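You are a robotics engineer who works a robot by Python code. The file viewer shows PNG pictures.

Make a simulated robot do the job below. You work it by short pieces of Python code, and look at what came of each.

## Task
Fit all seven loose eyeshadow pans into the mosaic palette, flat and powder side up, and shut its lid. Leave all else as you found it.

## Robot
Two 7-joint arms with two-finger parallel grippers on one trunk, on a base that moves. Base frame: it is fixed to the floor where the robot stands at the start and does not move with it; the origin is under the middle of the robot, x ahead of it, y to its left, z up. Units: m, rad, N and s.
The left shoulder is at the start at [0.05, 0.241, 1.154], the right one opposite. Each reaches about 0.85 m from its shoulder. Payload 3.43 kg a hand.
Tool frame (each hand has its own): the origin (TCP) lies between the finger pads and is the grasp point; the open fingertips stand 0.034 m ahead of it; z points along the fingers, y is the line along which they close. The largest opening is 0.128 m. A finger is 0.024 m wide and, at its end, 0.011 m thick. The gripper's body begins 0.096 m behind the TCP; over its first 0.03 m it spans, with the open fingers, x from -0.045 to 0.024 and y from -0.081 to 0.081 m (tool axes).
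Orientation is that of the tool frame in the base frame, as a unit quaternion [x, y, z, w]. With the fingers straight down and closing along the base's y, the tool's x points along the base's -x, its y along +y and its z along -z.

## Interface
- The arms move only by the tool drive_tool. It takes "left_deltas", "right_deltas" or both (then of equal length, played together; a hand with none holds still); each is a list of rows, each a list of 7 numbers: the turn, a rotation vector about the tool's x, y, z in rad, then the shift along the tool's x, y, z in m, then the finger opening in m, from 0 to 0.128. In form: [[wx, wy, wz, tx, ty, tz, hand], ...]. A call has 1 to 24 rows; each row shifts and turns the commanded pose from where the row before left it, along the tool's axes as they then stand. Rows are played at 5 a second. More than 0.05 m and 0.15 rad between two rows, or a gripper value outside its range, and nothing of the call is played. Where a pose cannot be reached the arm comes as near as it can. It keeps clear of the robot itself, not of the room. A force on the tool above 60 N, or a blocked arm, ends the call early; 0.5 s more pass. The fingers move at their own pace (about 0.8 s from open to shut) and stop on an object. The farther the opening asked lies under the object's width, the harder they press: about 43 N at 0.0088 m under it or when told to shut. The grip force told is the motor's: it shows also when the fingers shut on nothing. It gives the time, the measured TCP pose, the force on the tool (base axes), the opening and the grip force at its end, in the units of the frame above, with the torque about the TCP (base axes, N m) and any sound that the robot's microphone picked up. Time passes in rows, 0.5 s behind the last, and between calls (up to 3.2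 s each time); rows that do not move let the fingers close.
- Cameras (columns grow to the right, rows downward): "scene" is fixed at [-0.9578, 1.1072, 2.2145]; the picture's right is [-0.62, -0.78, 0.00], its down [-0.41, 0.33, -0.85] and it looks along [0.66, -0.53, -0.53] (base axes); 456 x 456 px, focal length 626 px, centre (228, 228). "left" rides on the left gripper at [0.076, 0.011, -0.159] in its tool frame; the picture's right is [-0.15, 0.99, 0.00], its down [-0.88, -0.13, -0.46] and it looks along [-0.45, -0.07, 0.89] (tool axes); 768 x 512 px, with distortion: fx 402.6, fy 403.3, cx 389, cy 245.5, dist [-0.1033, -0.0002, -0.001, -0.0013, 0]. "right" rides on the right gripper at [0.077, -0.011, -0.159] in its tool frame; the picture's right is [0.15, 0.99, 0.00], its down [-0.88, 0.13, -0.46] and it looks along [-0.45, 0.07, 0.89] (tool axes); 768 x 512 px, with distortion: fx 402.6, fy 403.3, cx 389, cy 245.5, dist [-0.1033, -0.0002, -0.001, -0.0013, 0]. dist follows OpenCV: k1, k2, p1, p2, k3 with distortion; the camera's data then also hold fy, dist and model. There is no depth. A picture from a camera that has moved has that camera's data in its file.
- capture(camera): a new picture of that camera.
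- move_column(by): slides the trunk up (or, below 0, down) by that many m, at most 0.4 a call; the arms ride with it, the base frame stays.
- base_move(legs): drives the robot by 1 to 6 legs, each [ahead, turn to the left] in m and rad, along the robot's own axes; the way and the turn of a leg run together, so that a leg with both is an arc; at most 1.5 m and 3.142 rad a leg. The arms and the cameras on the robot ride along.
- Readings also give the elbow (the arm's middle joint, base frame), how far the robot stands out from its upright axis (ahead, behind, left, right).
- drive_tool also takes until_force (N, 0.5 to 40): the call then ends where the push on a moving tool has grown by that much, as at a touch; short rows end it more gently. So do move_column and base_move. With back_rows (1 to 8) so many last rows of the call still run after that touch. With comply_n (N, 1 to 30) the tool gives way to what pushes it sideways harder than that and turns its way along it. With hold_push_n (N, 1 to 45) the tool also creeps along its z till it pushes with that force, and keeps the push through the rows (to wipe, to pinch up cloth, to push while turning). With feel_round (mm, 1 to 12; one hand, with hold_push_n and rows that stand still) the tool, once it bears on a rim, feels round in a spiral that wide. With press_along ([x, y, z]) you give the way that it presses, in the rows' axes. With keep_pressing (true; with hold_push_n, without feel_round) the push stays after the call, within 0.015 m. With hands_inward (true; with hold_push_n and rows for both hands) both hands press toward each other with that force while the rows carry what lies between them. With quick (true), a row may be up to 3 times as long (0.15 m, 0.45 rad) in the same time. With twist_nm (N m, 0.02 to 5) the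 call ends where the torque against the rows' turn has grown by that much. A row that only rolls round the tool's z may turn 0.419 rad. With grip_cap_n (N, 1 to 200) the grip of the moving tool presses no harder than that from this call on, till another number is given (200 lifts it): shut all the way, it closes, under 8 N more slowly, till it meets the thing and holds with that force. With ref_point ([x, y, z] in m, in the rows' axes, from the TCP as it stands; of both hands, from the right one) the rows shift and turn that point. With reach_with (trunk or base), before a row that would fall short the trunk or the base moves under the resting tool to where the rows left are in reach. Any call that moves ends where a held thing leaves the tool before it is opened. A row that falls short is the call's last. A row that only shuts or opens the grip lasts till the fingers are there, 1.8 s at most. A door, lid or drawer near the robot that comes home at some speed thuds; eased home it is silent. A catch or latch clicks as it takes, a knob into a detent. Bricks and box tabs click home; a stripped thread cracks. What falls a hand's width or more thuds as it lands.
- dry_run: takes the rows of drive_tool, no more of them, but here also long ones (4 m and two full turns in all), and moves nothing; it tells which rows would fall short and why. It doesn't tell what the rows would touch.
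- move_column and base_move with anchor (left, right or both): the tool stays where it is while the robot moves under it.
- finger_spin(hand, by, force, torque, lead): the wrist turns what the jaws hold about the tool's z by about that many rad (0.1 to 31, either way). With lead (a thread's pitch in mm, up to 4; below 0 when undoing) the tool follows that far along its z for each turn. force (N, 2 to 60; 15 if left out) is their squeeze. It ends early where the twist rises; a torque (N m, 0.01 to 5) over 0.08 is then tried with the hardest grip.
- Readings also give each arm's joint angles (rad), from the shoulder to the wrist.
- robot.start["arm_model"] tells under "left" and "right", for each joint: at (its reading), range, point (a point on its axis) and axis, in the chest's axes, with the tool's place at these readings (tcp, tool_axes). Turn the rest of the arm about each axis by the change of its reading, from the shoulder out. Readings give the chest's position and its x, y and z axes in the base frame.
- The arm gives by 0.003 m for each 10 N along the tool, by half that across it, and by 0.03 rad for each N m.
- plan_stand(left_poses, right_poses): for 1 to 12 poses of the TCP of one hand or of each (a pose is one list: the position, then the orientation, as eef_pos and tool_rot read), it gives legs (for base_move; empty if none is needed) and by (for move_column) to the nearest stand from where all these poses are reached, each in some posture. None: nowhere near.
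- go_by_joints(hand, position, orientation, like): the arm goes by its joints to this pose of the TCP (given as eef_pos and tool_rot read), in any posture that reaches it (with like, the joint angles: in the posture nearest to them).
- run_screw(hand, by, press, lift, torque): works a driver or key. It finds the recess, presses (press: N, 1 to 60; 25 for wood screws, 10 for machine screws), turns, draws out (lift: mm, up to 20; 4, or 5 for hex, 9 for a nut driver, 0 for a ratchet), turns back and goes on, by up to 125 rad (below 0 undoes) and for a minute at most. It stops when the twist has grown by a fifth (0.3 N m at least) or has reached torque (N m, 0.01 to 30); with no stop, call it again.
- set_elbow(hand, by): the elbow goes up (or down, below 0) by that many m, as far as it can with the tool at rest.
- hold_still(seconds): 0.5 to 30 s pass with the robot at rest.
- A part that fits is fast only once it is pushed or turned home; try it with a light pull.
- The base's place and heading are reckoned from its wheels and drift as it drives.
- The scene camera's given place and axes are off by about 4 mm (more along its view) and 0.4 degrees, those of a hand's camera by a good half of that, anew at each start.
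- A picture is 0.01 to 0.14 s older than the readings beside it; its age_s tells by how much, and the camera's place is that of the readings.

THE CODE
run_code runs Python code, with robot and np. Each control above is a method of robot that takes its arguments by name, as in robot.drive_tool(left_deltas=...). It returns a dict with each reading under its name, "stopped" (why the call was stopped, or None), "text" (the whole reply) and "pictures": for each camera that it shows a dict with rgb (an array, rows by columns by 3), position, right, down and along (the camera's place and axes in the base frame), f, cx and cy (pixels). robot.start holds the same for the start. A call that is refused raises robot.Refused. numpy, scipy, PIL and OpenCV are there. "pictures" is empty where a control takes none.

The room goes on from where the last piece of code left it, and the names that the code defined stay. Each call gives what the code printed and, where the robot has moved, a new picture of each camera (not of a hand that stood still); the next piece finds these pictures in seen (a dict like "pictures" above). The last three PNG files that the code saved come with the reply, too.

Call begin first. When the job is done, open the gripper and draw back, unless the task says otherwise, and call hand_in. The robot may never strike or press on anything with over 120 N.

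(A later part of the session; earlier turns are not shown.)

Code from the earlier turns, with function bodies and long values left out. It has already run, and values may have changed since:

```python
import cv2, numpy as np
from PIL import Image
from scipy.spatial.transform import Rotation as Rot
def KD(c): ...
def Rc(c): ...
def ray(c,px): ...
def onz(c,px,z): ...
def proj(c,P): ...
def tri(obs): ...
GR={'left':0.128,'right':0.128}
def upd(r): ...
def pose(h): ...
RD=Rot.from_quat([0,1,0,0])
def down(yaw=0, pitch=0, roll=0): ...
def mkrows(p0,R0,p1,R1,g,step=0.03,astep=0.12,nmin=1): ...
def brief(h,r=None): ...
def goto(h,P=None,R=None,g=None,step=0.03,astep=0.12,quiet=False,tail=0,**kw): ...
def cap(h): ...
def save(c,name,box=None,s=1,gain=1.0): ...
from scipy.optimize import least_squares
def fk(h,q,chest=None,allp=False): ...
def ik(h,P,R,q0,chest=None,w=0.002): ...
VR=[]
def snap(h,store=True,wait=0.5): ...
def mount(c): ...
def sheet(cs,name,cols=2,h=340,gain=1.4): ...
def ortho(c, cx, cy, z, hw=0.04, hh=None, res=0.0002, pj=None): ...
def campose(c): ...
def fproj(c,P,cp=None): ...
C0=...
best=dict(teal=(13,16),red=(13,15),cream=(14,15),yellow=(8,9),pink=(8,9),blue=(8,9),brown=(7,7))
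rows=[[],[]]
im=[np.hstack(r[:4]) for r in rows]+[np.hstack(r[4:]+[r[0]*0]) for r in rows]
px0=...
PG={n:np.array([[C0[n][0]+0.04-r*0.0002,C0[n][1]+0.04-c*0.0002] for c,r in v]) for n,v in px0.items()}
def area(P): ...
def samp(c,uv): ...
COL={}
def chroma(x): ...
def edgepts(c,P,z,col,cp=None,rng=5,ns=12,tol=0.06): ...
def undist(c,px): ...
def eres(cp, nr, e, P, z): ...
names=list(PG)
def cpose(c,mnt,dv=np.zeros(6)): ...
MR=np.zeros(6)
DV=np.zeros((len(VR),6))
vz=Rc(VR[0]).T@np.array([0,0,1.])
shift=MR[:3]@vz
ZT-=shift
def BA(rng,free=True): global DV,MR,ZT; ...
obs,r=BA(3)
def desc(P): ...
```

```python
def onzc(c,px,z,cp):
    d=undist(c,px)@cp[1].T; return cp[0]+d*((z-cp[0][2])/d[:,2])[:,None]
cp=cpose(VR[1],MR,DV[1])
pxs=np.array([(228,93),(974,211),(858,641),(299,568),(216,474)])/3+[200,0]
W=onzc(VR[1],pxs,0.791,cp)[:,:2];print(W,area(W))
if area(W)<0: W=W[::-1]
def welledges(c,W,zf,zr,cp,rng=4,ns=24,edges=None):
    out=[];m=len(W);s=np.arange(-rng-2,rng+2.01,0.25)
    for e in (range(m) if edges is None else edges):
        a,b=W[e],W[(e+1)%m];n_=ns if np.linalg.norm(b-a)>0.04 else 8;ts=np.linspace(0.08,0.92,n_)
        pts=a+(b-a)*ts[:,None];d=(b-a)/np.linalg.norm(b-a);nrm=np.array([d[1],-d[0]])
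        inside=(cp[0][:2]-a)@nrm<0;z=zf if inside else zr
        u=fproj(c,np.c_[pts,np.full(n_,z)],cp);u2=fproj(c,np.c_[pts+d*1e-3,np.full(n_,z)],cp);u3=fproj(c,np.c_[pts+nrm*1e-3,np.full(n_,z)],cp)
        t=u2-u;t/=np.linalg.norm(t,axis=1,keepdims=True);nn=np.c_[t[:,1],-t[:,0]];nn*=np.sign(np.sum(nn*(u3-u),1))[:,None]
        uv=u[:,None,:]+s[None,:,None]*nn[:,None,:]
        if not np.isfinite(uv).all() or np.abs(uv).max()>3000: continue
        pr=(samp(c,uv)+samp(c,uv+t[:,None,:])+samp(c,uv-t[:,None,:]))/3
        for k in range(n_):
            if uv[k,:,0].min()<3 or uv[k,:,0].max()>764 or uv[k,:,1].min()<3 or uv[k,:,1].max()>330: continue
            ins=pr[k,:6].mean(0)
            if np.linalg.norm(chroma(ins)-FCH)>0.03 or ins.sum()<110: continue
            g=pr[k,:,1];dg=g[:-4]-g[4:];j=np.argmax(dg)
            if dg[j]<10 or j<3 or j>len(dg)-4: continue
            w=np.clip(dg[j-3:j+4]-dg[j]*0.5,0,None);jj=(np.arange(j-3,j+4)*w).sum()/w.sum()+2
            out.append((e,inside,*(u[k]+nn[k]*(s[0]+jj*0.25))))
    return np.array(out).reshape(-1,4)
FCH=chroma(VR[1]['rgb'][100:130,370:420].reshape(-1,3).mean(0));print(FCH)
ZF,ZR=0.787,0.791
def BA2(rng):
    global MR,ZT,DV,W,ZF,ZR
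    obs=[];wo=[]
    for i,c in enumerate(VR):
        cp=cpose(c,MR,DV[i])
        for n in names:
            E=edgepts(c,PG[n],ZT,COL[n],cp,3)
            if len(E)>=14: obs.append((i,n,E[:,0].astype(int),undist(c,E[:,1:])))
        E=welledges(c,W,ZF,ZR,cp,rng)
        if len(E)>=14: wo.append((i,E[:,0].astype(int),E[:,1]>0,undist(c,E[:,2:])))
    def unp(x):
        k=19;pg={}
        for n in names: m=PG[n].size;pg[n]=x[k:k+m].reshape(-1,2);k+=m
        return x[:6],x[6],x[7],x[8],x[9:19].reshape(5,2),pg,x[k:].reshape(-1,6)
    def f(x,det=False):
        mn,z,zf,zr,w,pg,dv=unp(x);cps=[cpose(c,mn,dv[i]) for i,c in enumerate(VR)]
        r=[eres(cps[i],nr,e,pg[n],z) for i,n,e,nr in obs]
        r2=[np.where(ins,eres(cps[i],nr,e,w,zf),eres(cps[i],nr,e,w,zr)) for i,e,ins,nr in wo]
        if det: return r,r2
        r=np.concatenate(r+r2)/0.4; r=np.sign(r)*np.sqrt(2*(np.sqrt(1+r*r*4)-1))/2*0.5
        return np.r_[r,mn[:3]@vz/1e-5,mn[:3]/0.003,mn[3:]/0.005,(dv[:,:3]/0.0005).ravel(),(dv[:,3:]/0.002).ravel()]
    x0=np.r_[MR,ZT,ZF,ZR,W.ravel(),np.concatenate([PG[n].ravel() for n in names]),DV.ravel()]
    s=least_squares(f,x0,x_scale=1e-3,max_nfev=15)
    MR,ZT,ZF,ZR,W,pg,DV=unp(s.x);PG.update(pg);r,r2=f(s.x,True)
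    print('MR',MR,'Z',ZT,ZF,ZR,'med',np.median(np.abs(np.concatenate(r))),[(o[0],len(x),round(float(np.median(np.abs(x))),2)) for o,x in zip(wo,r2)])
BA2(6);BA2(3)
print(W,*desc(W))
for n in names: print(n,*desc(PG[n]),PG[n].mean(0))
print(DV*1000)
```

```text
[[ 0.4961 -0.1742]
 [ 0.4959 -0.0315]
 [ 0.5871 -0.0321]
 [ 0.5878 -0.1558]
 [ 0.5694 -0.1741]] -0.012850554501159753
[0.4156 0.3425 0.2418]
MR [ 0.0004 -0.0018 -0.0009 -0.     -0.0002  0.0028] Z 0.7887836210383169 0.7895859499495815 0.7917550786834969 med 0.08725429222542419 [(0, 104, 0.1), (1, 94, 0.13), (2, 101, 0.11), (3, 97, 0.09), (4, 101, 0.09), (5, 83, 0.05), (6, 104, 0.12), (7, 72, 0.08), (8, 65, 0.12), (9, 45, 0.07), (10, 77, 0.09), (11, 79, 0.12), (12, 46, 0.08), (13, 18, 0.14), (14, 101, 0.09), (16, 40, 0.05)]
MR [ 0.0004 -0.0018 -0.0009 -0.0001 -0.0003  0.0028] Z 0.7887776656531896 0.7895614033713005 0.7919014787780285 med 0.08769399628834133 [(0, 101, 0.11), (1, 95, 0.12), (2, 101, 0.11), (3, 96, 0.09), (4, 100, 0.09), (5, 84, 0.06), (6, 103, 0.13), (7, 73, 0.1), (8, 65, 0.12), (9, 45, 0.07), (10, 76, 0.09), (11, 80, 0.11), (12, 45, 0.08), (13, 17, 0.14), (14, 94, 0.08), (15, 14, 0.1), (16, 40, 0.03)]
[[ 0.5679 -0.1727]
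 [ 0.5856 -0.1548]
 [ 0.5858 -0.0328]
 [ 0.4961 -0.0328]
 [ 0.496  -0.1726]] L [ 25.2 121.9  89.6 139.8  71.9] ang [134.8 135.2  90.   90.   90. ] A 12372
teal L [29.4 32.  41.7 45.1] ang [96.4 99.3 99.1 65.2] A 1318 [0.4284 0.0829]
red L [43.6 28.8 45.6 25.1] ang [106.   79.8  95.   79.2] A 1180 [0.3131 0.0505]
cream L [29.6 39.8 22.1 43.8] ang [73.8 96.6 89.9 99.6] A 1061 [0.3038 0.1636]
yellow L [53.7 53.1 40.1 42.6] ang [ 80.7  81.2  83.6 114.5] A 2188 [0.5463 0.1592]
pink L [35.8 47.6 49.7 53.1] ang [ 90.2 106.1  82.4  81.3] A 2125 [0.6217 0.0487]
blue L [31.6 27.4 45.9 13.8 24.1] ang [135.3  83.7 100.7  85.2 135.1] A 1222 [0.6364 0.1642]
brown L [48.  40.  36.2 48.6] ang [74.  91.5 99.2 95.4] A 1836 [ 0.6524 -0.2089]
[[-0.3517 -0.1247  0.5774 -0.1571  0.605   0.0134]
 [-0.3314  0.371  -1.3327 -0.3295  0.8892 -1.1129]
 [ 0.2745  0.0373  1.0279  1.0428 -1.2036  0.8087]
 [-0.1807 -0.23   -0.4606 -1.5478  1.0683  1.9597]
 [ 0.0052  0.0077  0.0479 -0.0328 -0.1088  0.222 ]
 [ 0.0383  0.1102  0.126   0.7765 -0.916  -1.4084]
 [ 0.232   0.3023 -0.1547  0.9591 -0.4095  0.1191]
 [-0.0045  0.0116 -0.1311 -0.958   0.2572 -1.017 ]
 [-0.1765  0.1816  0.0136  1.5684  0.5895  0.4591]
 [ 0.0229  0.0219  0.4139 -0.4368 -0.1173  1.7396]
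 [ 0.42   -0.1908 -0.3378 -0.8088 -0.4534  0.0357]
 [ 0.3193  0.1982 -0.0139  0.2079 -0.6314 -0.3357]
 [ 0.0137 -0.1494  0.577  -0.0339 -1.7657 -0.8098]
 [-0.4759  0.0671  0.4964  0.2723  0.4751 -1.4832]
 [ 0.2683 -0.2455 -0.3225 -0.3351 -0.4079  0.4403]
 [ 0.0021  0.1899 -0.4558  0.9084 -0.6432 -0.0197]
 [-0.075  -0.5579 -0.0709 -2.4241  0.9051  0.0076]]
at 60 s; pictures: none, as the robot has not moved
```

```python
def R2(a): return np.array([[np.cos(a),-np.sin(a)],[np.sin(a),np.cos(a)]])
def centroid(P):
    Q=np.roll(P,-1,0);cr=P[:,0]*Q[:,1]-P[:,1]*Q[:,0];return ((P+Q)*cr[:,None]).sum(0)/(3*cr.sum())
def eang(P,e): d=P[(e+1)%len(P)]-P[e];return np.arctan2(d[1],d[0])
def enorm(P,e): a=eang(P,e);return np.array([np.sin(a),-np.cos(a)])
SH={n:PG[n]-centroid(PG[n]) for n in names}
# well edges: 0 chamfer,1 hinge,2 +y side,3 near,4 -y side
wallc=[('blue',4,0),('blue',0,1),('blue',3,4),('red',1,4),('cream',2,4),('cream',1,3),('yellow',1,3),('brown',1,3),('brown',0,2),('pink',0,2),('pink',3,1),('teal',0,1)]
pairc=[('blue',2,'red',2),('red',0,'cream',3),('cream',0,'yellow',2),('blue',1,'teal',3),('teal',2,'yellow',3),('teal',1,'pink',2),('yellow',0,'brown',2),('brown',3,'pink',1),('red',3,'teal',3),('red',3,'yellow',2),('yellow',0,'pink',2)]
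init=dict(cream=(0.51,-0.15),red=(0.54,-0.15),blue=(0.57,-0.15),yellow=(0.52,-0.1),teal=(0.565,-0.105),brown=(0.52,-0.055),pink=(0.565,-0.06))
x0=[]
for n in names:
    e,w=[(e,w) for m,e,w in wallc if m==n][0];x0+=[*init[n],eang(W,w)-eang(SH[n],e)]
def place(n,x): return SH[n]@R2(x[2]).T+x[:2]
def gapsf(Q,W=W):
    gw=[-(Q[n][[e,(e+1)%len(Q[n])]]-W[w])@enorm(W,w) for n,e,w in wallc]
    gp=[(Q[a][[e,(e+1)%len(Q[a])]]-Q[b][f])@enorm(Q[b],f) for a,e,b,f in pairc]
    return np.array(gw),np.array(gp)
def f(x):
    Q={n:place(n,x[3*i:3*i+3]) for i,n in enumerate(names)};gw,gp=gapsf(Q)
    return np.r_[(gw-x[-2]).ravel(),(gp-x[-1]).ravel()]*1000
s=least_squares(f,np.r_[x0,0.0013,0.0026]);print(s.x[-2:]*1000,np.abs(s.fun).max())
LAY={n:s.x[3*i:3*i+3].copy() for i,n in enumerate(names)};Q={n:place(n,LAY[n]) for n in names}
gw,gp=gapsf(Q)
for a,b in zip(wallc+pairc,np.r_[gw,gp]): print(a,np.round(b*1000,2))
for n in names: print(n,LAY[n][:2],round((np.degrees(LAY[n][2])+180)%360-180,1))
def draw(Q,name,extra=[]):
    im=np.full((800,1100,3),255,np.uint8);T=lambda P:np.round(np.c_[(-0.1027-P[:,1])*6000+550,(0.541-P[:,0])*6000+400]).astype(np.int32)
    cv2.polylines(im,[T(W)],True,(0,0,0),1)
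    for n,P in Q.items():
        cv2.fillPoly(im,[T(P)],tuple(int(min(255,v*1.7)) for v in COL[n]))
        for e in range(len(P)):
            m=(P[e]+P[(e+1)%len(P)])/2-enorm(P,e)*0.004;cv2.putText(im,str(e),tuple(int(v) for v in T(m[None])[0]+[-8,8]),0,0.8,(0,0,0),2)
    for P in extra: cv2.polylines(im,[T(P)],True,(90,0,160),2)
    Image.fromarray(im).save(name)
draw(Q,'a.png')
```

```text
[1.2802 2.4376] 0.798027038684347
('blue', 4, 0) [1.37 1.41]
('blue', 0, 1) [1.35 1.35]
('blue', 3, 4) [1.34 1.44]
('red', 1, 4) [1.15 1.34]
('cream', 2, 4) [1.01 0.92]
('cream', 1, 3) [1.55 1.34]
('yellow', 1, 3) [1.28 1.03]
('brown', 1, 3) [1.68 1.18]
('brown', 0, 2) [0.57 1.21]
('pink', 0, 2) [1.54 1.47]
('pink', 3, 1) [1.36 1.43]
('teal', 0, 1) [1.16 1.25]
('blue', 2, 'red', 2) [2.49 2.64]
('red', 0, 'cream', 3) [2.56 2.59]
('cream', 0, 'yellow', 2) [2.1  2.18]
('blue', 1, 'teal', 3) [2.67 2.56]
('teal', 2, 'yellow', 3) [2.37 2.49]
('teal', 1, 'pink', 2) [2.83 2.56]
('yellow', 0, 'brown', 2) [1.64 2.4 ]
('brown', 3, 'pink', 1) [2.1  2.94]
('red', 3, 'teal', 3) [2.6  2.43]
('red', 3, 'yellow', 2) [2.31 2.31]
('yellow', 0, 'pink', 2) [2.63 2.23]
teal [ 0.5643 -0.1059] -45.9
red [ 0.5393 -0.1498] 158.5
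cream [ 0.5106 -0.1499] 21.4
yellow [ 0.5196 -0.1028] -3.9
pink [ 0.5633 -0.0605] 7.6
blue [ 0.5689 -0.146 ] -12.7
brown [ 0.5192 -0.0545] -11.5
at 60 s; pictures: a.png
```

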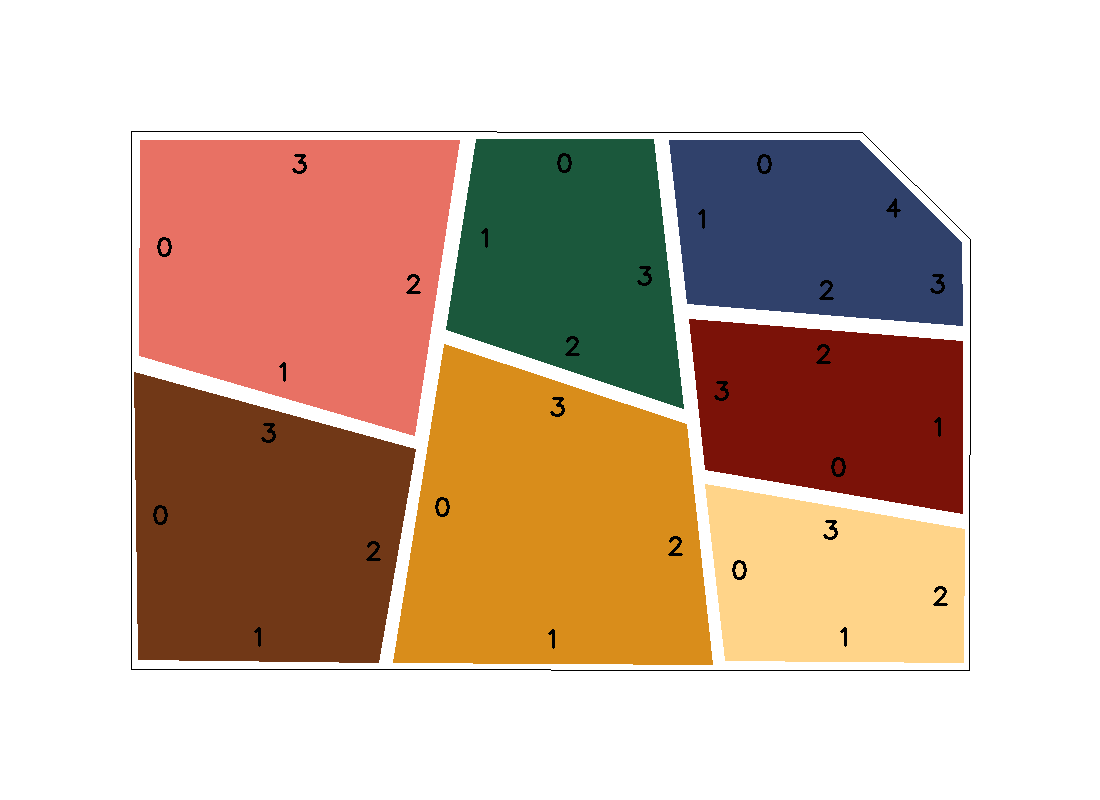

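```python
goto('right',[0.44,-0.02,0.96],down(0),quiet=True)
goto('right',[0.44,-0.03,0.835],down(0),g=0.0,tail=2,grip_cap_n=12)
c=snap('right',store=False);brief('right');CF=c
def rel(h,d=(0,0,0),rot=(0,0,0),n=1,tail=0,g=None,quiet=True,**kw):
    # d, rot in base axes
    _,R=pose(h)
    if g is not None: GR[h]=g
    rows=mkrows(np.zeros(3),R,np.array(d,float),Rot.from_rotvec(np.array(rot,float))*R,GR[h],nmin=n)+[[0,0,0,0,0,0,GR[h]]]*tail
    r=upd(robot.drive_tool(**{h+'_deltas':rows},**kw))
    if not quiet: brief(h)
    return r
r=rel('right',(0,0,-0.028),n=24,until_force=3,quiet=False);print(r['text'])
c=snap('right',store=False,wait=1);brief('right');print(c['position'])
```

```text
right pos [0.4299 0.0097 0.9623] ypr [50.57 -0.1   0.21] F [-0.8, -0.7, 0.0] T [-0.01, -0.01, 0.0] w 0.1175 gf 0.2 stop None t 65.6
right pos [0.4299 0.0097 0.9623] ypr [50.57 -0.1   0.21] F [1.2, 0.1, 0.0] T [0.0, 0.02, -0.01] w 0.1099 gf 0.0 stop None t 66.2
right pos [0.4292 0.0075 0.96  ] ypr [50.57 -0.1   0.21] F [0.5, 0.2, -0.6] T [-0.01, -0.01, 0.01] w 0.0289 gf 0.0 stop None t 71.5
clock: 71.5
left_eef_pos: [0.4197, 0.45, 1.1012]
left_tool_rot: [0.001, 1.0, 0.0, 0.004]
left_force: [0.2, 1.4, 0.1]
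left_wrist_torque: [-0.01, 0.05, 0.01]
left_grip_width: 0.1281
left_grasp_force: 0.0
left_joint angles: [2.498, 1.41, -1.99, 1.812, -1.307, 2.012, -2.712]
left_elbow: [0.1666, 0.5476, 1.2045]
right_eef_pos: [0.4292, 0.0075, 0.96]
right_tool_rot: [-0.427, 0.904, 0.002, 0.0]
right_force: [0.5, 0.2, -0.6]
right_wrist_torque: [-0.01, -0.01, 0.01]
right_grip_width: 0.0289
right_grasp_force: 0.0
right_joint angles: [2.644, -0.284, -2.506, 1.845, -0.12, 0.74, 3.03]
right_elbow: [0.2716, -0.1428, 1.4055]
right joints allow a turn about the tool's z of: [0.0, -6.283]
trunk travel left (down, up): [-0.325, 0.076]
robot x, y, heading: [0.0672, 0.0002, -0.005]
stands out: [0.426, 0.28, 0.604, 0.304]
chest position: [0.0688, 0.0005, 1.1523]
chest axes: [[1.0, -0.0016, 0.0], [0.0016, 1.0, 0.0], [0.0, 0.0, 1.0]]
right pos [0.4292 0.0075 0.96  ] ypr [50.57 -0.1   0.21] F [-0.2, -0.2, 0.2] T [-0.01, 0.01, -0.01] w 0.0141 gf 0.0 stop None t 72.5
[ 0.3884 -0.0591  1.1183]
at 73 s; pictures: scene, right
```

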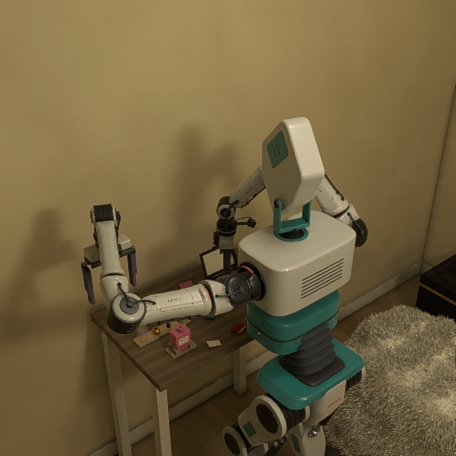

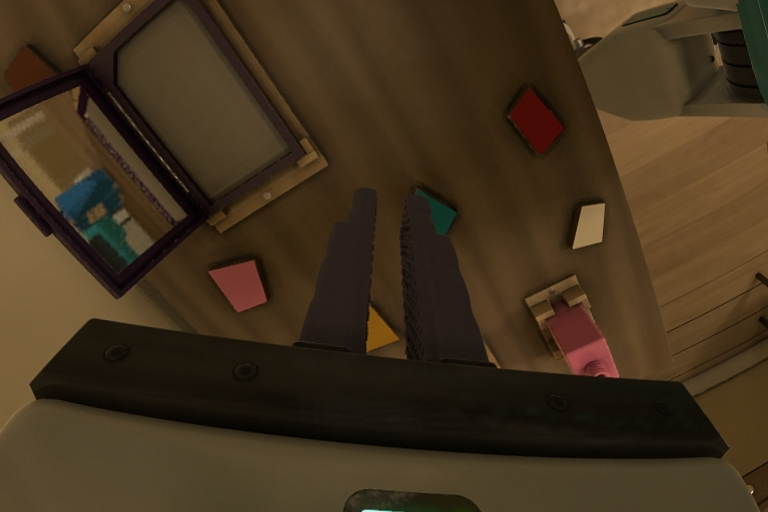

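```python
def yawof(R): return (R*RD.inv()).as_euler('ZYX',degrees=True)[0]
def uyaw(h):
    y=yawof(pose(h)[1])
    return (y-360 if y>45 else y) if h=='right' else (y+360 if y<-45 else y)
def move(h,P=None,yaw=None,g=None,y0=None,pitch=0,step=0.03,astep=0.13,tail=0,quiet=False,**kw):
    # straight move with an unwrapped yaw (right: -300..40, left: -40..300)
    p0,Rs=pose(h);y0=uyaw(h) if y0 is None else y0
    P=p0 if P is None else np.array(P,float);yaw=y0 if yaw is None else yaw
    if g is not None: GR[h]=g
    err=(down(y0).inv()*Rs).as_rotvec();end=np.array([0,np.radians(pitch),0])
    n=max(1,int(np.ceil(np.linalg.norm(P-p0)/step)),int(np.ceil(np.hypot(np.radians(yaw-y0),np.linalg.norm(end-err))/astep)))
    rows=[];pp,Rp=p0,Rs
    for i in range(1,n+1):
        t=i/n;pn=p0+(P-p0)*t;Rn=down(y0+(yaw-y0)*t)*Rot.from_rotvec(err*(1-t)+end*t)
        rows.append([float(v) for v in (*(Rp.inv()*Rn).as_rotvec(),*Rp.inv().apply(pn-pp),GR[h])]);pp,Rp=pn,Rn
    rows+=[[0,0,0,0,0,0,GR[h]]]*tail
    for i in range(0,len(rows),24):
        r=upd(robot.drive_tool(**{h+'_deltas':rows[i:i+24]},**kw))
        if r['stopped']: break
    if not quiet: brief(h);print('   q',r[h+'_joint angles'])
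    e=np.linalg.norm(pose(h)[0]-P)
    if (e>0.006 or r['stopped']) and 'until_force' not in kw: print(r['text']);raise RuntimeError('off by %.4f'%e)
    return r
move('right',[0.43,0.0,0.99],-180,y0=-309.4)
move('right',[0.45,-0.03,0.99],-60)
```

```text
right pos [ 0.4302 -0.0001  0.9903] ypr [-179.66   -0.11   -0.  ] F [-0.2, -0.1, -0.6] T [-0.03, 0.03, 0.0] w 0.0 gf 11.2 stop None t 77.0
   q [2.354, 0.091, -2.135, 1.843, -0.822, 1.045, 1.299]
right pos [ 0.4508 -0.0302  0.9895] ypr [-60.     0.33   0.34] F [-0.9, 0.0, -1.0] T [0.01, 0.02, 0.04] w 0.0 gf 10.7 stop None t 80.7
   q [2.068, 0.309, -1.878, 1.852, -1.145, 1.312, -0.679]
at 81 s; pictures: scene, right
```

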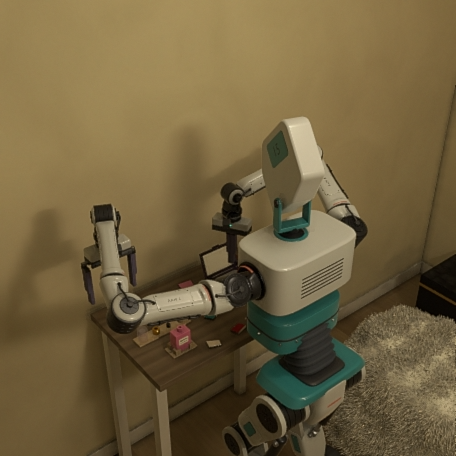

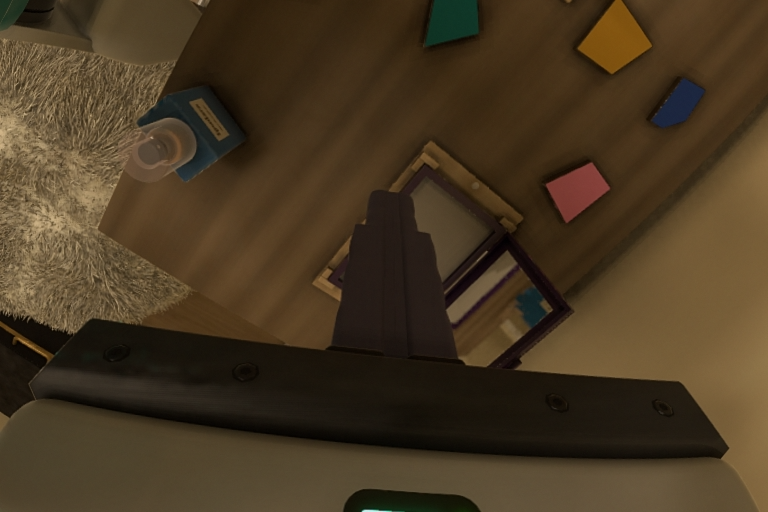

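```python
move('right',[0.44,-0.02,0.96],0)
move('right',[0.44,-0.02,0.832],0,tail=1)
c=snap('right',store=False);brief('right');CF=c
r=rel('right',(0,0,-0.024),n=24,until_force=3,quiet=False);print(r['text'])
c=snap('right',store=False,wait=1);brief('right');print(c['position']);CT=c
```

```text
right pos [ 0.4378 -0.0203  0.9607] ypr [ 0.11  0.11 -0.34] F [-0.3, -1.0, 0.8] T [0.02, 0.03, 0.02] w 0.0 gf 10.6 stop None t 82.9
   q [1.922, 0.288, -1.798, 1.878, -1.281, 1.367, -1.623]
right pos [ 0.4411 -0.0192  0.8323] ypr [-0.11 -0.11 -0.23] F [0.4, 0.5, 0.4] T [0.0, 0.02, 0.01] w 0.0 gf 10.6 stop None t 84.4
   q [1.707, 0.227, -1.991, 1.845, -1.545, 1.162, -1.557]
right pos [ 0.4412 -0.0193  0.8325] ypr [-0.11 -0.11 -0.11] F [-0.2, 0.5, 0.5] T [0.0, 0.02, 0.0] w 0.0 gf 11.1 stop None t 84.9
right pos [ 0.4422 -0.0205  0.8141] ypr [-0.11 -0.11 -0.11] F [0.1, 0.5, 0.2] T [0.0, -0.02, 0.01] w 0.0 gf 10.7 stop stopped in row 20 (right hand): the force on the tool changed by as much as was asked; the commanded pose now lies on the row's line, as far along as the tool got t 89.4
clock: 89.4
left_eef_pos: [0.4196, 0.4499, 1.1014]
left_tool_rot: [0.001, 1.0, 0.0, 0.004]
left_force: [-0.3, -0.5, 0.4]
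left_wrist_torque: [0.0, 0.02, -0.02]
left_grip_width: 0.1281
left_grasp_force: 0.1
left_joint angles: [2.498, 1.412, -1.991, 1.813, -1.309, 2.011, -2.712]
left_elbow: [0.1641, 0.5442, 1.2036]
right_eef_pos: [0.4422, -0.0205, 0.8141]
right_tool_rot: [0.001, 1.0, -0.001, 0.001]
right_force: [0.1, 0.5, 0.2]
right_wrist_torque: [0.0, -0.02, 0.01]
right_grip_width: 0.0
right_grasp_force: 10.7
right_joint angles: [1.67, 0.218, -2.016, 1.82, -1.58, 1.14, -1.559]
right_elbow: [0.4232, -0.2936, 1.1767]
right joints allow a turn about the tool's z of: [4.538, -1.396]
trunk travel left (down, up): [-0.325, 0.076]
robot x, y, heading: [0.0673, 0.0002, -0.005]
stands out: [0.418, 0.28, 0.604, 0.351]
chest position: [0.0688, 0.0005, 1.1532]
chest axes: [[1.0, -0.0016, 0.0001], [0.0016, 1.0, 0.0001], [-0.0001, -0.0001, 1.0]]
stopped in row 20 (right hand): the force on the tool changed by as much as was asked; the commanded pose now lies on the row's line, as far along as the tool got
right pos [ 0.4416 -0.0198  0.814 ] ypr [-0.11 -0.11 -0.11] F [-0.6, 0.1, 0.9] T [-0.01, 0.0, 0.01] w 0.0 gf 11.1 stop None t 90.4
[ 0.3651 -0.0301  0.9732]
at 90 s; pictures: scene, right
```

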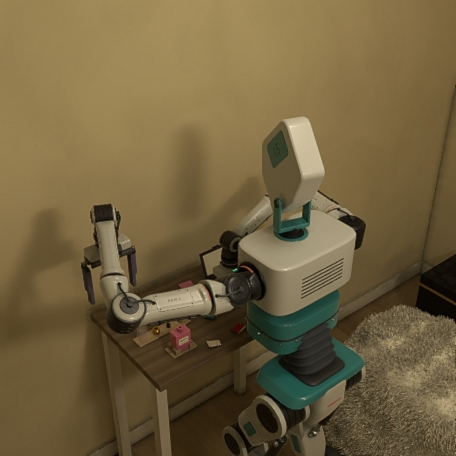

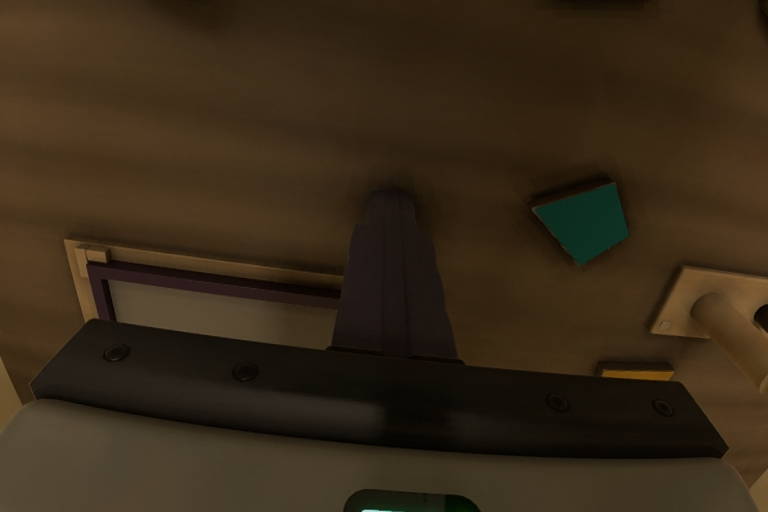

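```python
ms=[];rs=[]
for i,c in enumerate(VR):
    if i==0: continue
    t,R=cpose(c,MR);ms.append(c['Rt'].inv().apply(t-c['tcp']));rs.append((c['Rt'].inv()*Rot.from_matrix(R)).as_quat())
TC=np.mean(ms,0);RC=Rot.from_quat(rs).mean();print(TC,np.std(ms,0))
def cam2tool(cp):
    Rt=Rot.from_matrix(cp[1])*RC.inv();return cp[0]-Rt.apply(TC),Rt
def tool2cam(P,Rt): return P+Rt.apply(TC),(Rt*RC).as_matrix()
def prior(c):
    a=cpose(c,MR);b=tool2cam(c['tcp'],c['Rt'])
    return (a[0]+b[0])/2,Rot.from_matrix([a[1],b[1]]).mean().as_matrix()
def rob(r): return np.sign(r)*np.sqrt(2*(np.sqrt(1+r*r*4)-1))/2*0.5
KNOWN={n:(PG[n],ZT) for n in names}
def locate(c,known=None,edges=None,verbose=False):
    known=KNOWN if known is None else known
    cp0=prior(c);x=np.zeros(6)
    mk=lambda x:(cp0[0]+x[:3],Rot.from_rotvec(x[3:]).as_matrix()@cp0[1])
    for rng in (4,2.5):
        cp=mk(x);obs=[]
        for n,(P,z) in known.items():
            E=edgepts(c,P,z,COL[n],cp,rng)
            if len(E)>=10: obs.append((P,z,E[:,0].astype(int),undist(c,E[:,1:])))
        E=welledges(c,W,ZF,ZR,cp,rng,edges=edges)
        for ins,z in ((1,ZF),(0,ZR)):
            F=E[E[:,1]==ins]
            if len(F): obs.append((W,z,F[:,0].astype(int),undist(c,F[:,2:])))
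        if not obs: return cp0
        g=lambda x:np.concatenate([eres(mk(x),nr,e,P,z) for P,z,e,nr in obs])
        s=least_squares(lambda x:np.r_[rob(g(x)/0.4),x[:3]/0.0004,x[3:]/0.0015],x,x_scale=1e-3);x=s.x
    if verbose: print('   loc n',len(g(x)),'med %.2f'%np.median(np.abs(g(x))),'dx',np.round(x*1000,2))
    return mk(x)
def where(c,**kw):
    P,R=cam2tool(locate(c,**kw));return P,(R*RD.inv()).as_euler('ZYX',degrees=True)
print('table touch',where(CT,verbose=True))
move('right',[0.44,-0.02,0.86],0,quiet=True)
move('right',[0.55,-0.10,0.86],0,quiet=True)
move('right',[0.55,-0.10,0.832],0,tail=1)
c=snap('right',store=False);print(where(c,verbose=True))
r=rel('right',(0,0,-0.016),n=20,until_force=3,quiet=False)
c=snap('right',store=False,wait=1);brief('right');print('floor touch',where(c,verbose=True));CT2=c
```

```text
[ 0.0788 -0.0117 -0.1588] [0.001  0.0006 0.0009]
   loc n 92 med 0.14 dx [-0.79  0.02 -0.41  0.93  2.91 -1.27]
table touch (array([ 0.4407, -0.0193,  0.8136]), array([-0.1957,  0.0316, -0.089 ]))
right pos [ 0.5516 -0.0976  0.8325] ypr [ 0.   -0.11 -0.11] F [0.3, 0.5, 0.8] T [0.02, -0.01, 0.04] w 0.0 gf 11.1 stop None t 93.5
   q [1.679, 0.384, -1.99, 1.552, -1.459, 1.201, -2.018]
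   loc n 231 med 0.11 dx [ 0.03 -0.32 -0.53 -2.27 -0.07  0.29]
(array([ 0.5514, -0.0986,  0.8322]), array([ 0.0026, -0.1629, -0.3328]))
right pos [ 0.5488 -0.1005  0.823 ] ypr [ 0.   -0.11 -0.23] F [0.2, -0.2, 1.2] T [0.05, -0.02, 0.01] w 0.0 gf 10.2 stop stopped in row 15 (right hand): the force on the tool changed by as much as was asked; the commanded pose now lies on the row's line, as far along as the tool got t 97.5
right pos [ 0.5506 -0.1016  0.8227] ypr [ 0.   -0.23 -0.23] F [-0.7, 0.2, 0.3] T [0.01, -0.02, 0.01] w 0.0 gf 11.5 stop None t 98.5
   loc n 205 med 0.12 dx [-0.31  0.43 -0.37 -1.22  0.98  0.16]
floor touch (array([ 0.5498, -0.1011,  0.8225]), array([-0.0206, -0.1382, -0.326 ]))
at 99 s; pictures: scene, right
```

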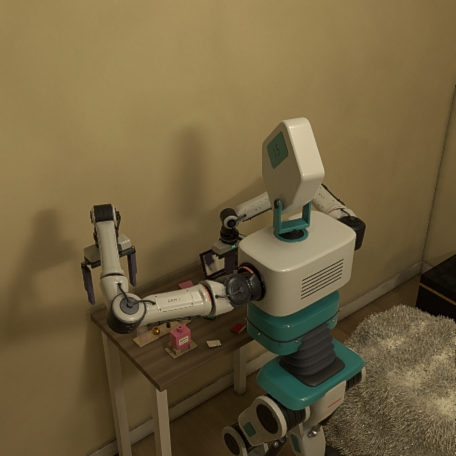

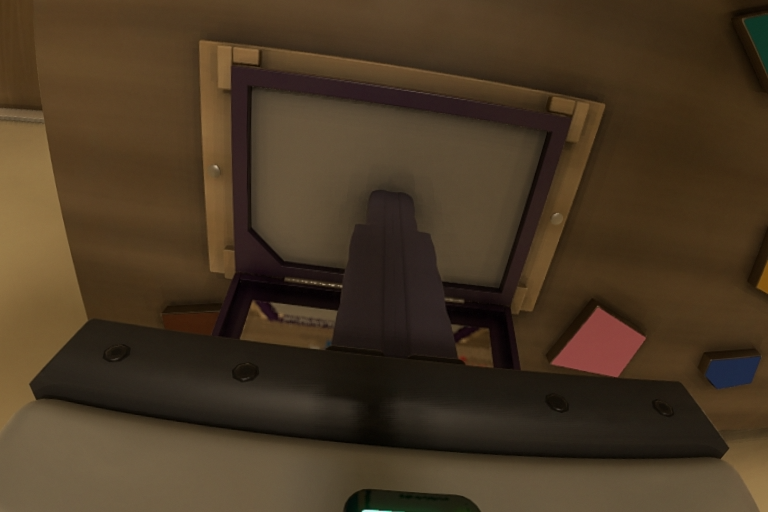

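```python
def look(h='right',wait=0.5,**kw):
    c=snap(h,store=False,wait=wait);P,e=where(c,**kw);return c,P,e
last=where(CT2)[0]
def test(d,n=1,tail=0,**kw):
    global last
    rel('right',np.array(d)/1000,n=n,tail=tail,**kw);c,P,e=look()
    print('cmd',d,'n',n,'got',np.round((P-last)*1000,2),'P',P,'ypr',np.round(e,2),'read-P',np.round((c['tcp']-P)*1000,1));last=P
test((0,0,12),n=3)
test((0,0,0),n=3)
test((0,0,0),n=3)
for d in [(1,0,0),(1,0,0),(-1,0,0),(-1,0,0),(0,1,0),(0,1,0),(0,-1,0),(0,-1,0),(0,0,-3),(0,0,-3),(0,0,6),(0.4,0.4,0),(-0.4,-0.4,0)]: test(d)
```

```text
cmd (0, 0, 12) n 3 got [-1.38  0.89 13.01] P [ 0.5484 -0.1002  0.8355] ypr [-0.06 -0.2  -0.35] read-P [0.1 0.1 0.9]
cmd (0, 0, 0) n 3 got [-0.04  0.05 -0.06] P [ 0.5484 -0.1001  0.8355] ypr [-0.05 -0.2  -0.34] read-P [0.1 0.1 0.8]
cmd (0, 0, 0) n 3 got [ 0.04 -0.04  0.01] P [ 0.5484 -0.1002  0.8355] ypr [-0.05 -0.2  -0.34] read-P [0.1 0.1 0.8]
cmd (1, 0, 0) n 1 got [ 0.89 -0.59  0.01] P [ 0.5493 -0.1008  0.8355] ypr [-0.03 -0.15 -0.37] read-P [0.4 0.3 1.3]
cmd (1, 0, 0) n 1 got [ 0.53  0.83 -1.15] P [ 0.5498 -0.0999  0.8343] ypr [-0.02 -0.17 -0.35] read-P [0.4 0.3 0.9]
cmd (-1, 0, 0) n 1 got [-0.53 -0.49 -0.02] P [ 0.5493 -0.1004  0.8343] ypr [-0.06 -0.19 -0.33] read-P [0.3 0.3 0.1]
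cmd (-1, 0, 0) n 1 got [-0.66 -0.83 -0.03] P [ 0.5487 -0.1013  0.8343] ypr [-0.05 -0.21 -0.32] read-P [0.2 0.4 0.1]
cmd (0, 1, 0) n 1 got [-0.19  1.5   0.13] P [ 0.5485 -0.0997  0.8344] ypr [-0.03 -0.18 -0.35] read-P [-0.1  0.   0.7]
cmd (0, 1, 0) n 1 got [ 0.8   0.85 -0.18] P [ 0.5493 -0.0989  0.8342] ypr [-0.01 -0.11 -0.32] read-P [1.1 0.4 0.1]
cmd (0, -1, 0) n 1 got [-0.8  -0.88  0.02] P [ 0.5485 -0.0998  0.8343] ypr [-0.04 -0.18 -0.31] read-P [0.1 0.2 0.5]
cmd (0, -1, 0) n 1 got [ 0.64 -0.67 -0.02] P [ 0.5491 -0.1005  0.8342] ypr [-0.04 -0.21 -0.31] read-P [-0.9 -1.   0.5]
cmd (0, 0, -3) n 1 got [-0.35 -0.86 -2.53] P [ 0.5488 -0.1013  0.8317] ypr [-0.02 -0.14 -0.34] read-P [-0.3 -0.3  0.5]
cmd (0, 0, -3) n 1 got [-0.2   0.11 -3.06] P [ 0.5486 -0.1012  0.8286] ypr [-0.02 -0.2  -0.34] read-P [ 0.2 -0.6  1. ]
cmd (0, 0, 6) n 1 got [-0.16 -0.12  6.  ] P [ 0.5484 -0.1013  0.8346] ypr [-0.09 -0.23 -0.39] read-P [-0.1 -0.3  0.2]
cmd (0.4, 0.4, 0) n 1 got [ 0.81  0.87 -0.21] P [ 0.5492 -0.1005  0.8344] ypr [-0.   -0.16 -0.34] read-P [0.2 0.5 0.4]
cmd (-0.4, -0.4, 0) n 1 got [-0.4  -0.55  0.41] P [ 0.5488 -0.101   0.8348] ypr [-0.04 -0.18 -0.34] read-P [ 0.6  0.6 -0. ]
at 115 s; pictures: scene, right
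```

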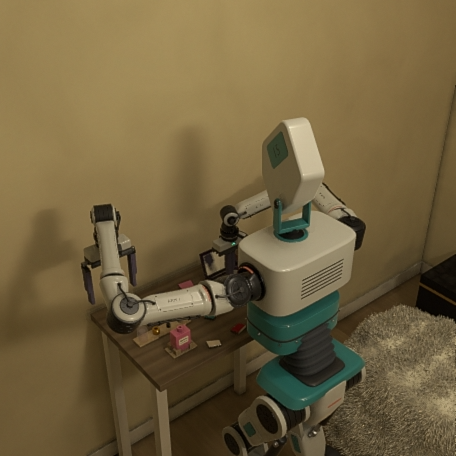

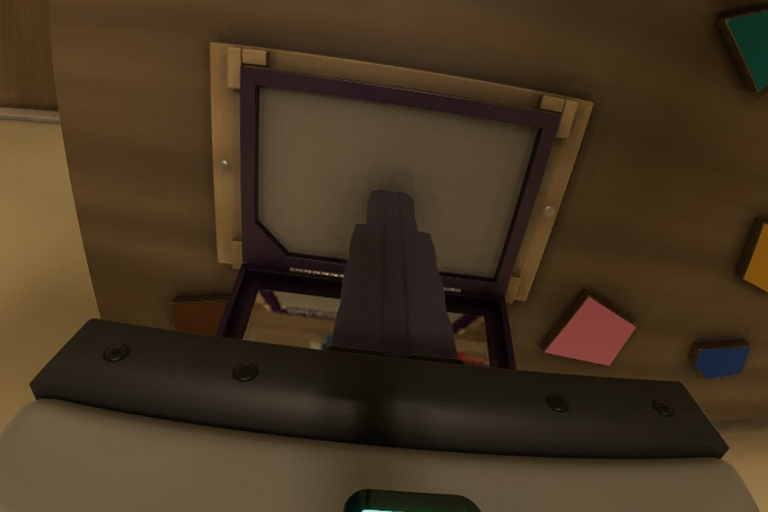

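```python
move('right',[0.492,-0.10,0.836],0,quiet=True,tail=1)
r=rel('right',(0,0,-0.014),n=20,until_force=3,quiet=False)
c,P,e=look(wait=1);print('rim touch',P,e)
move('right',[0.50,-0.10,0.96],0,quiet=True)
# finger outline in tool frame
def ontool(px,axis,val,c=VR[1]):
    d=RC.apply(undist(c,px));return TC+d*((val-TC[axis])/d[:,axis])[:,None]
print('R finger inner',ontool([(517,211),(505,250),(570,375),(645,378),(600,313)],1,0.064))
print('L finger inner',ontool([(262,175),(263,217),(185,330),(115,320)],1,-0.064))
print('closed',ontool([(371,192),(410,195),(366,224),(353,226),(430,234),(415,230),(333,346),(457,358)],0,0.012))
print('rail',ontool([(93,319),(30,385),(682,381),(728,450)],2,-0.096))
save(VR[4],'a.png',(400,20,640,320),4,2.0)
save(VR[7],'b.png',(350,60,700,260),4,2.0)
save(VR[5],'c.png',(440,0,680,220),4,2.0)
```

```text
right pos [ 0.4918 -0.0992  0.8283] ypr [-0.11  0.23 -0.11] F [-0.3, 0.0, 1.0] T [0.02, 0.01, 0.0] w 0.0 gf 10.7 stop stopped in row 15 (right hand): the force on the tool changed by as much as was asked; the commanded pose now lies on the row's line, as far along as the tool got t 119.9
rim touch [ 0.4916 -0.1006  0.8274] [-0.0102  0.1802  0.0499]
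R finger inner [[ 0.0123  0.064   0.0294]
 [-0.0104  0.064   0.0296]
 [-0.0111  0.064  -0.0609]
 [ 0.0147  0.064  -0.0883]
 [ 0.0152  0.064  -0.0608]]
L finger inner [[ 0.0134 -0.064   0.0276]
 [-0.0098 -0.064   0.0299]
 [-0.0095 -0.064  -0.0612]
 [ 0.0177 -0.064  -0.0914]]
closed [[ 0.012  -0.0107  0.028 ]
 [ 0.012   0.0087  0.0314]
 [ 0.012  -0.0113 -0.0105]
 [ 0.012  -0.0163 -0.014 ]
 [ 0.012   0.0149 -0.012 ]
 [ 0.012   0.0088 -0.01  ]
 [ 0.012  -0.0156 -0.0839]
 [ 0.012   0.0152 -0.0835]]
rail [[ 0.0212 -0.0656 -0.096 ]
 [-0.0045 -0.0899 -0.096 ]
 [ 0.0214  0.0664 -0.096 ]
 [-0.0053  0.1009 -0.096 ]]
at 122 s; pictures: scene, right, a.png, b.png, c.png
```

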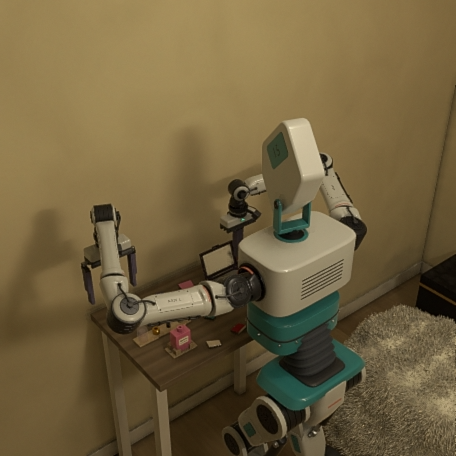

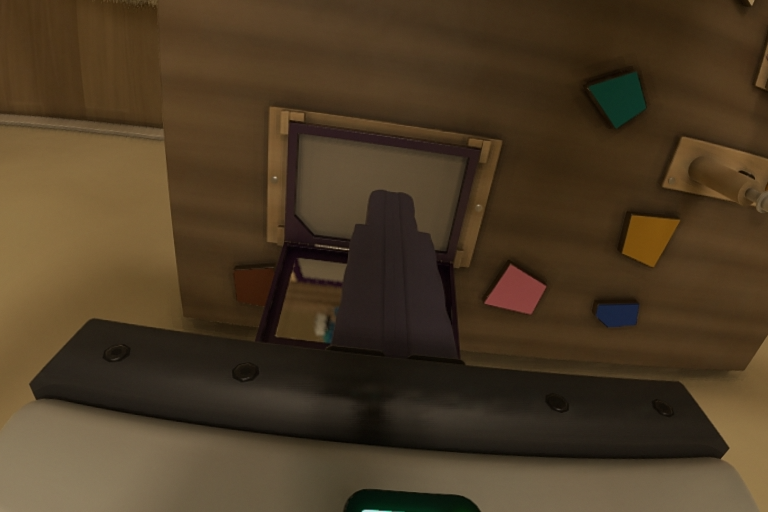

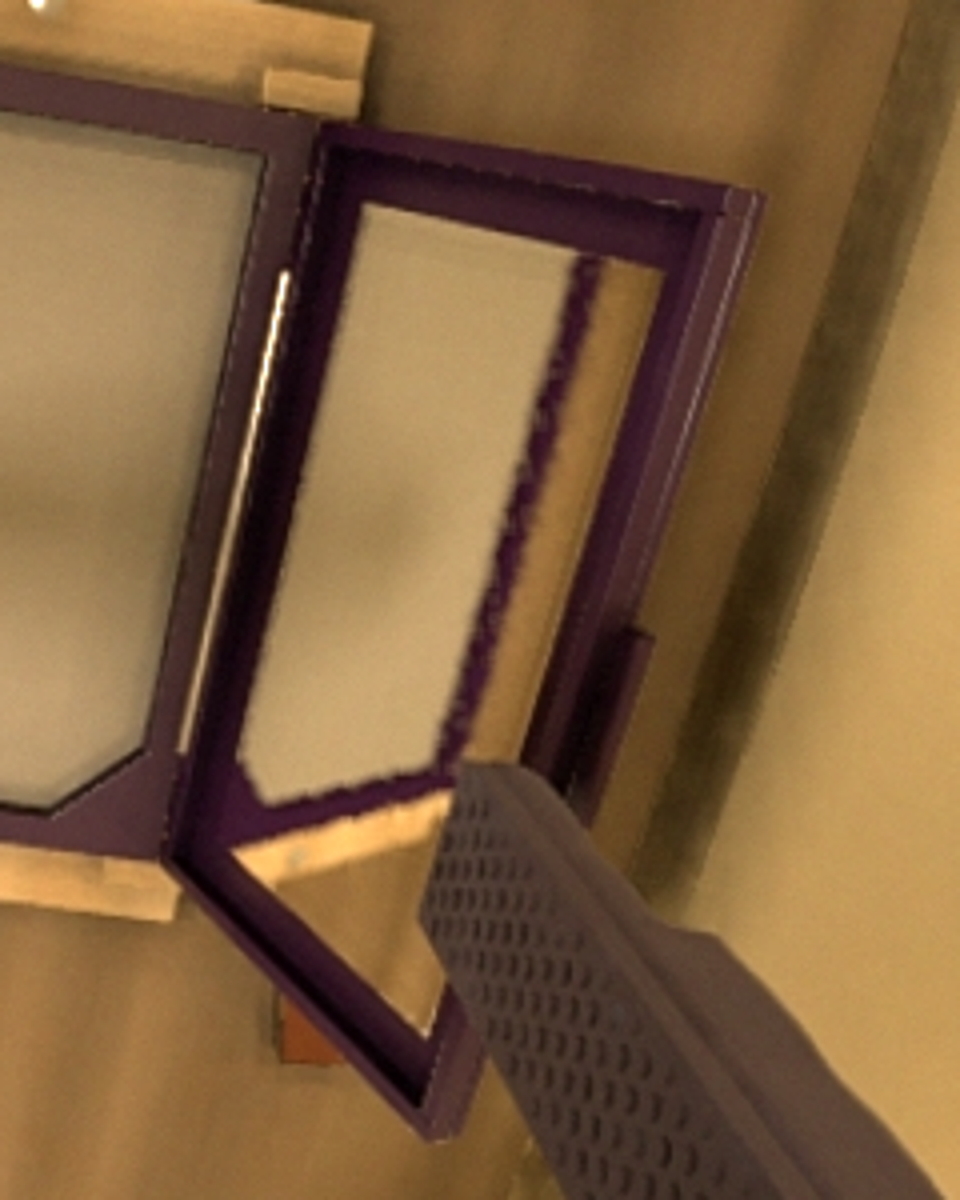

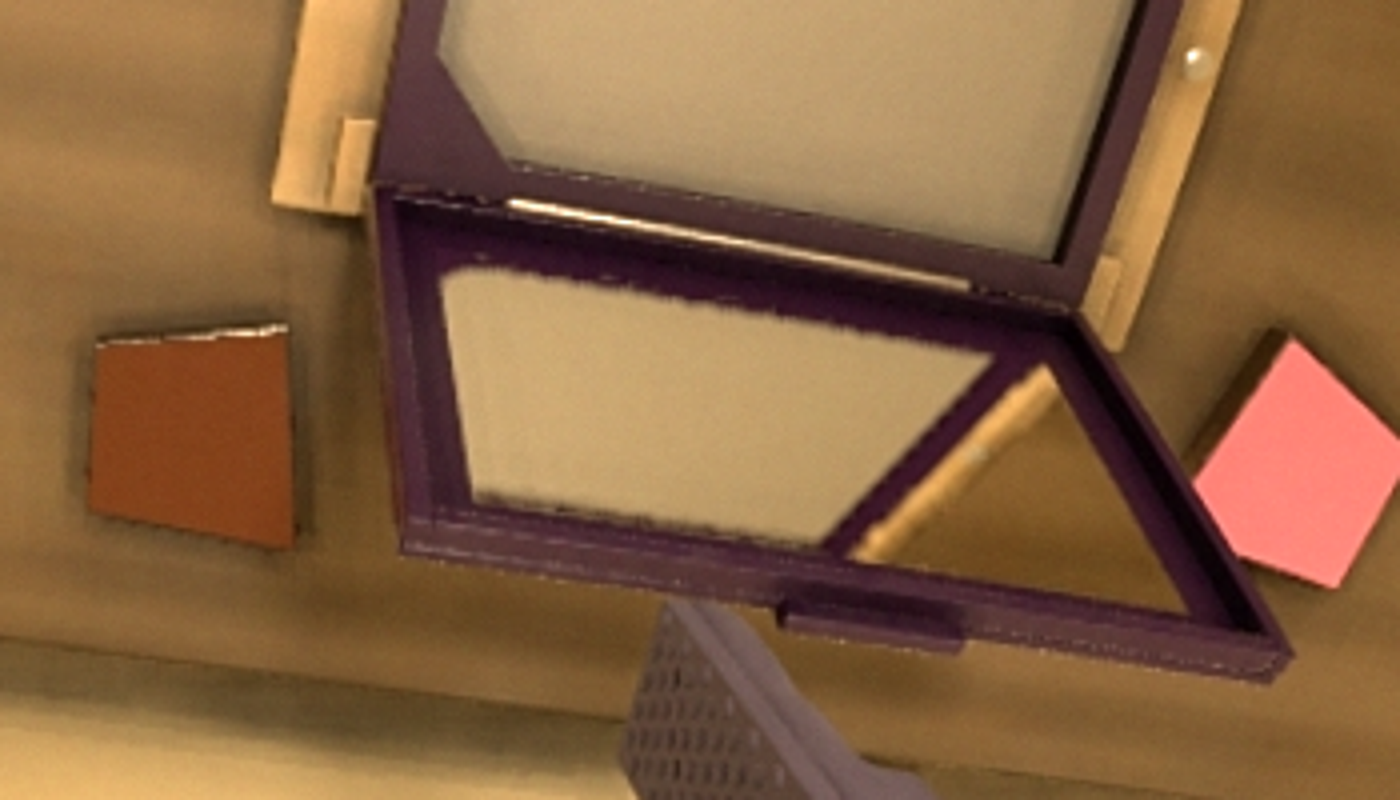

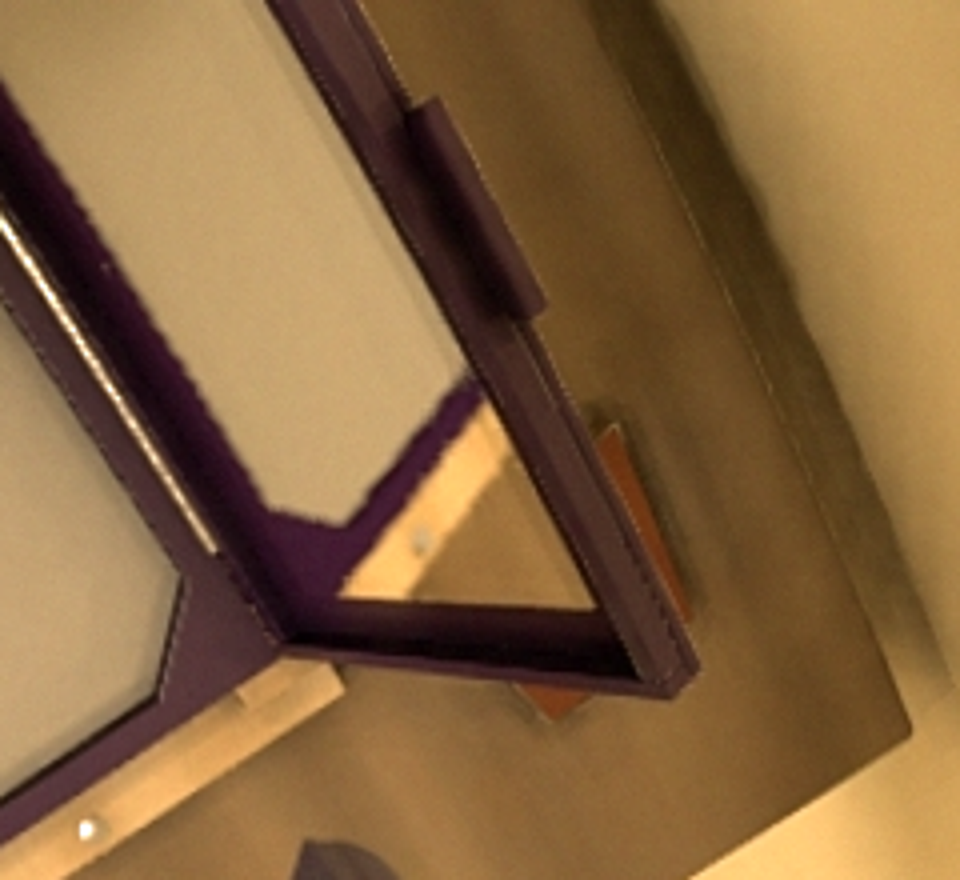

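```python
def tri2(obs):
    A=np.zeros((3,3));b=np.zeros(3)
    for c,cp,px in obs:
        d=(undist(c,px)@cp[1].T)[0];d/=np.linalg.norm(d);M=np.eye(3)-np.outer(d,d);A+=M;b+=M@cp[0]
    P=np.linalg.solve(A,b);return P,[np.round(fproj(c,P,cp)[0]-px,1) for c,cp,px in obs]
vc=lambda i:(VR[i],cpose(VR[i],MR,DV[i]))
print('lid -y back top',tri2([(*vc(7),(350+400/4,60+552/4)),(*vc(5),(440+700/4,672/4))]))
print('lid +y back top',tri2([(*vc(7),(350+1273/4,60+682/4)),(*vc(4),(400+768/4,20+195/4))]))
print('lid +y front top',tri2([(*vc(7),(350+1280/4,60+625/4)),(*vc(4),(400+727/4,20+185/4))]))
print('tab',tri2([(*vc(7),(350+962/4,60+652/4)),(*vc(4),(400+655/4,20+637/4)),(*vc(5),(440+438/4,97/4))]))
print('hinge',tri2([(*vc(7),(350+511/4,60+205/4)),(*vc(4),(400+184/4,20+752/4)),(*vc(5),(440+215/4,552/4))]))
print('hinge',tri2([(*vc(7),(350+968/4,60+284/4)),(*vc(4),(400+285/4,20+272/4))]))
print('table corner',tri2([(*vc(7),(300,213)),(*vc(5),(440+912/4,735/4))]))
print(PG['brown'])
move('right',[0.53,-0.03,0.86],0,quiet=True)
move('right',[0.54,-0.03,0.833],0,quiet=True,tail=1)
r=rel('right',(0,0,-0.012),n=24,until_force=2.5,quiet=False)
c,P,e=look(wait=1);print('rim touch',P,e);CT3=c
move('right',[0.54,-0.03,0.86],0,quiet=True)
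save(CT3,'a.png',(80,20,400,300),4,2.0)
save(CT3,'b.png',(430,180,768,390),4,2.0)
```

```text
lid -y back top (array([ 0.6366, -0.1802,  0.8929]), [array([-0. ,  0.1]), array([-0.1,  0. ])])
lid +y back top (array([ 0.637 , -0.0252,  0.8924]), [array([0. , 0.5]), array([-0.6, -0. ])])
lid +y front top (array([ 0.6298, -0.0254,  0.8897]), [array([0.1, 3.6]), array([-4.6, -0.1])])
tab (array([ 0.6386, -0.0872,  0.8973]), [array([-0.2,  0.7]), array([-0.3,  0.3]), array([-0.9,  0. ])])
hinge (array([ 0.5939, -0.1525,  0.7977]), [array([ 0.1, -0.1]), array([-0.2,  0.2]), array([ 0.1, -0.3])])
hinge (array([ 0.5935, -0.0529,  0.7967]), [array([-0. ,  0.1]), array([-0.1, -0. ])])
table corner (array([ 0.709 , -0.291 ,  0.7812]), [array([-0.,  0.]), array([-0.,  0.])])
[[ 0.6748 -0.1819]
 [ 0.6279 -0.1921]
 [ 0.6354 -0.2314]
 [ 0.6716 -0.2304]]
right pos [ 0.5382 -0.031   0.8282] ypr [ 0.46 -0.34 -0.23] F [0.5, -1.2, 0.2] T [-0.01, -0.03, 0.01] w 0.0 gf 11.1 stop stopped in row 15 (right hand): the force on the tool changed by as much as was asked; the commanded pose now lies on the row's line, as far along as the tool got t 128.1
rim touch [ 0.5379 -0.0303  0.8278] [ 0.5532 -0.279  -0.2883]
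at 130 s; pictures: scene, right, a.png, b.png
```

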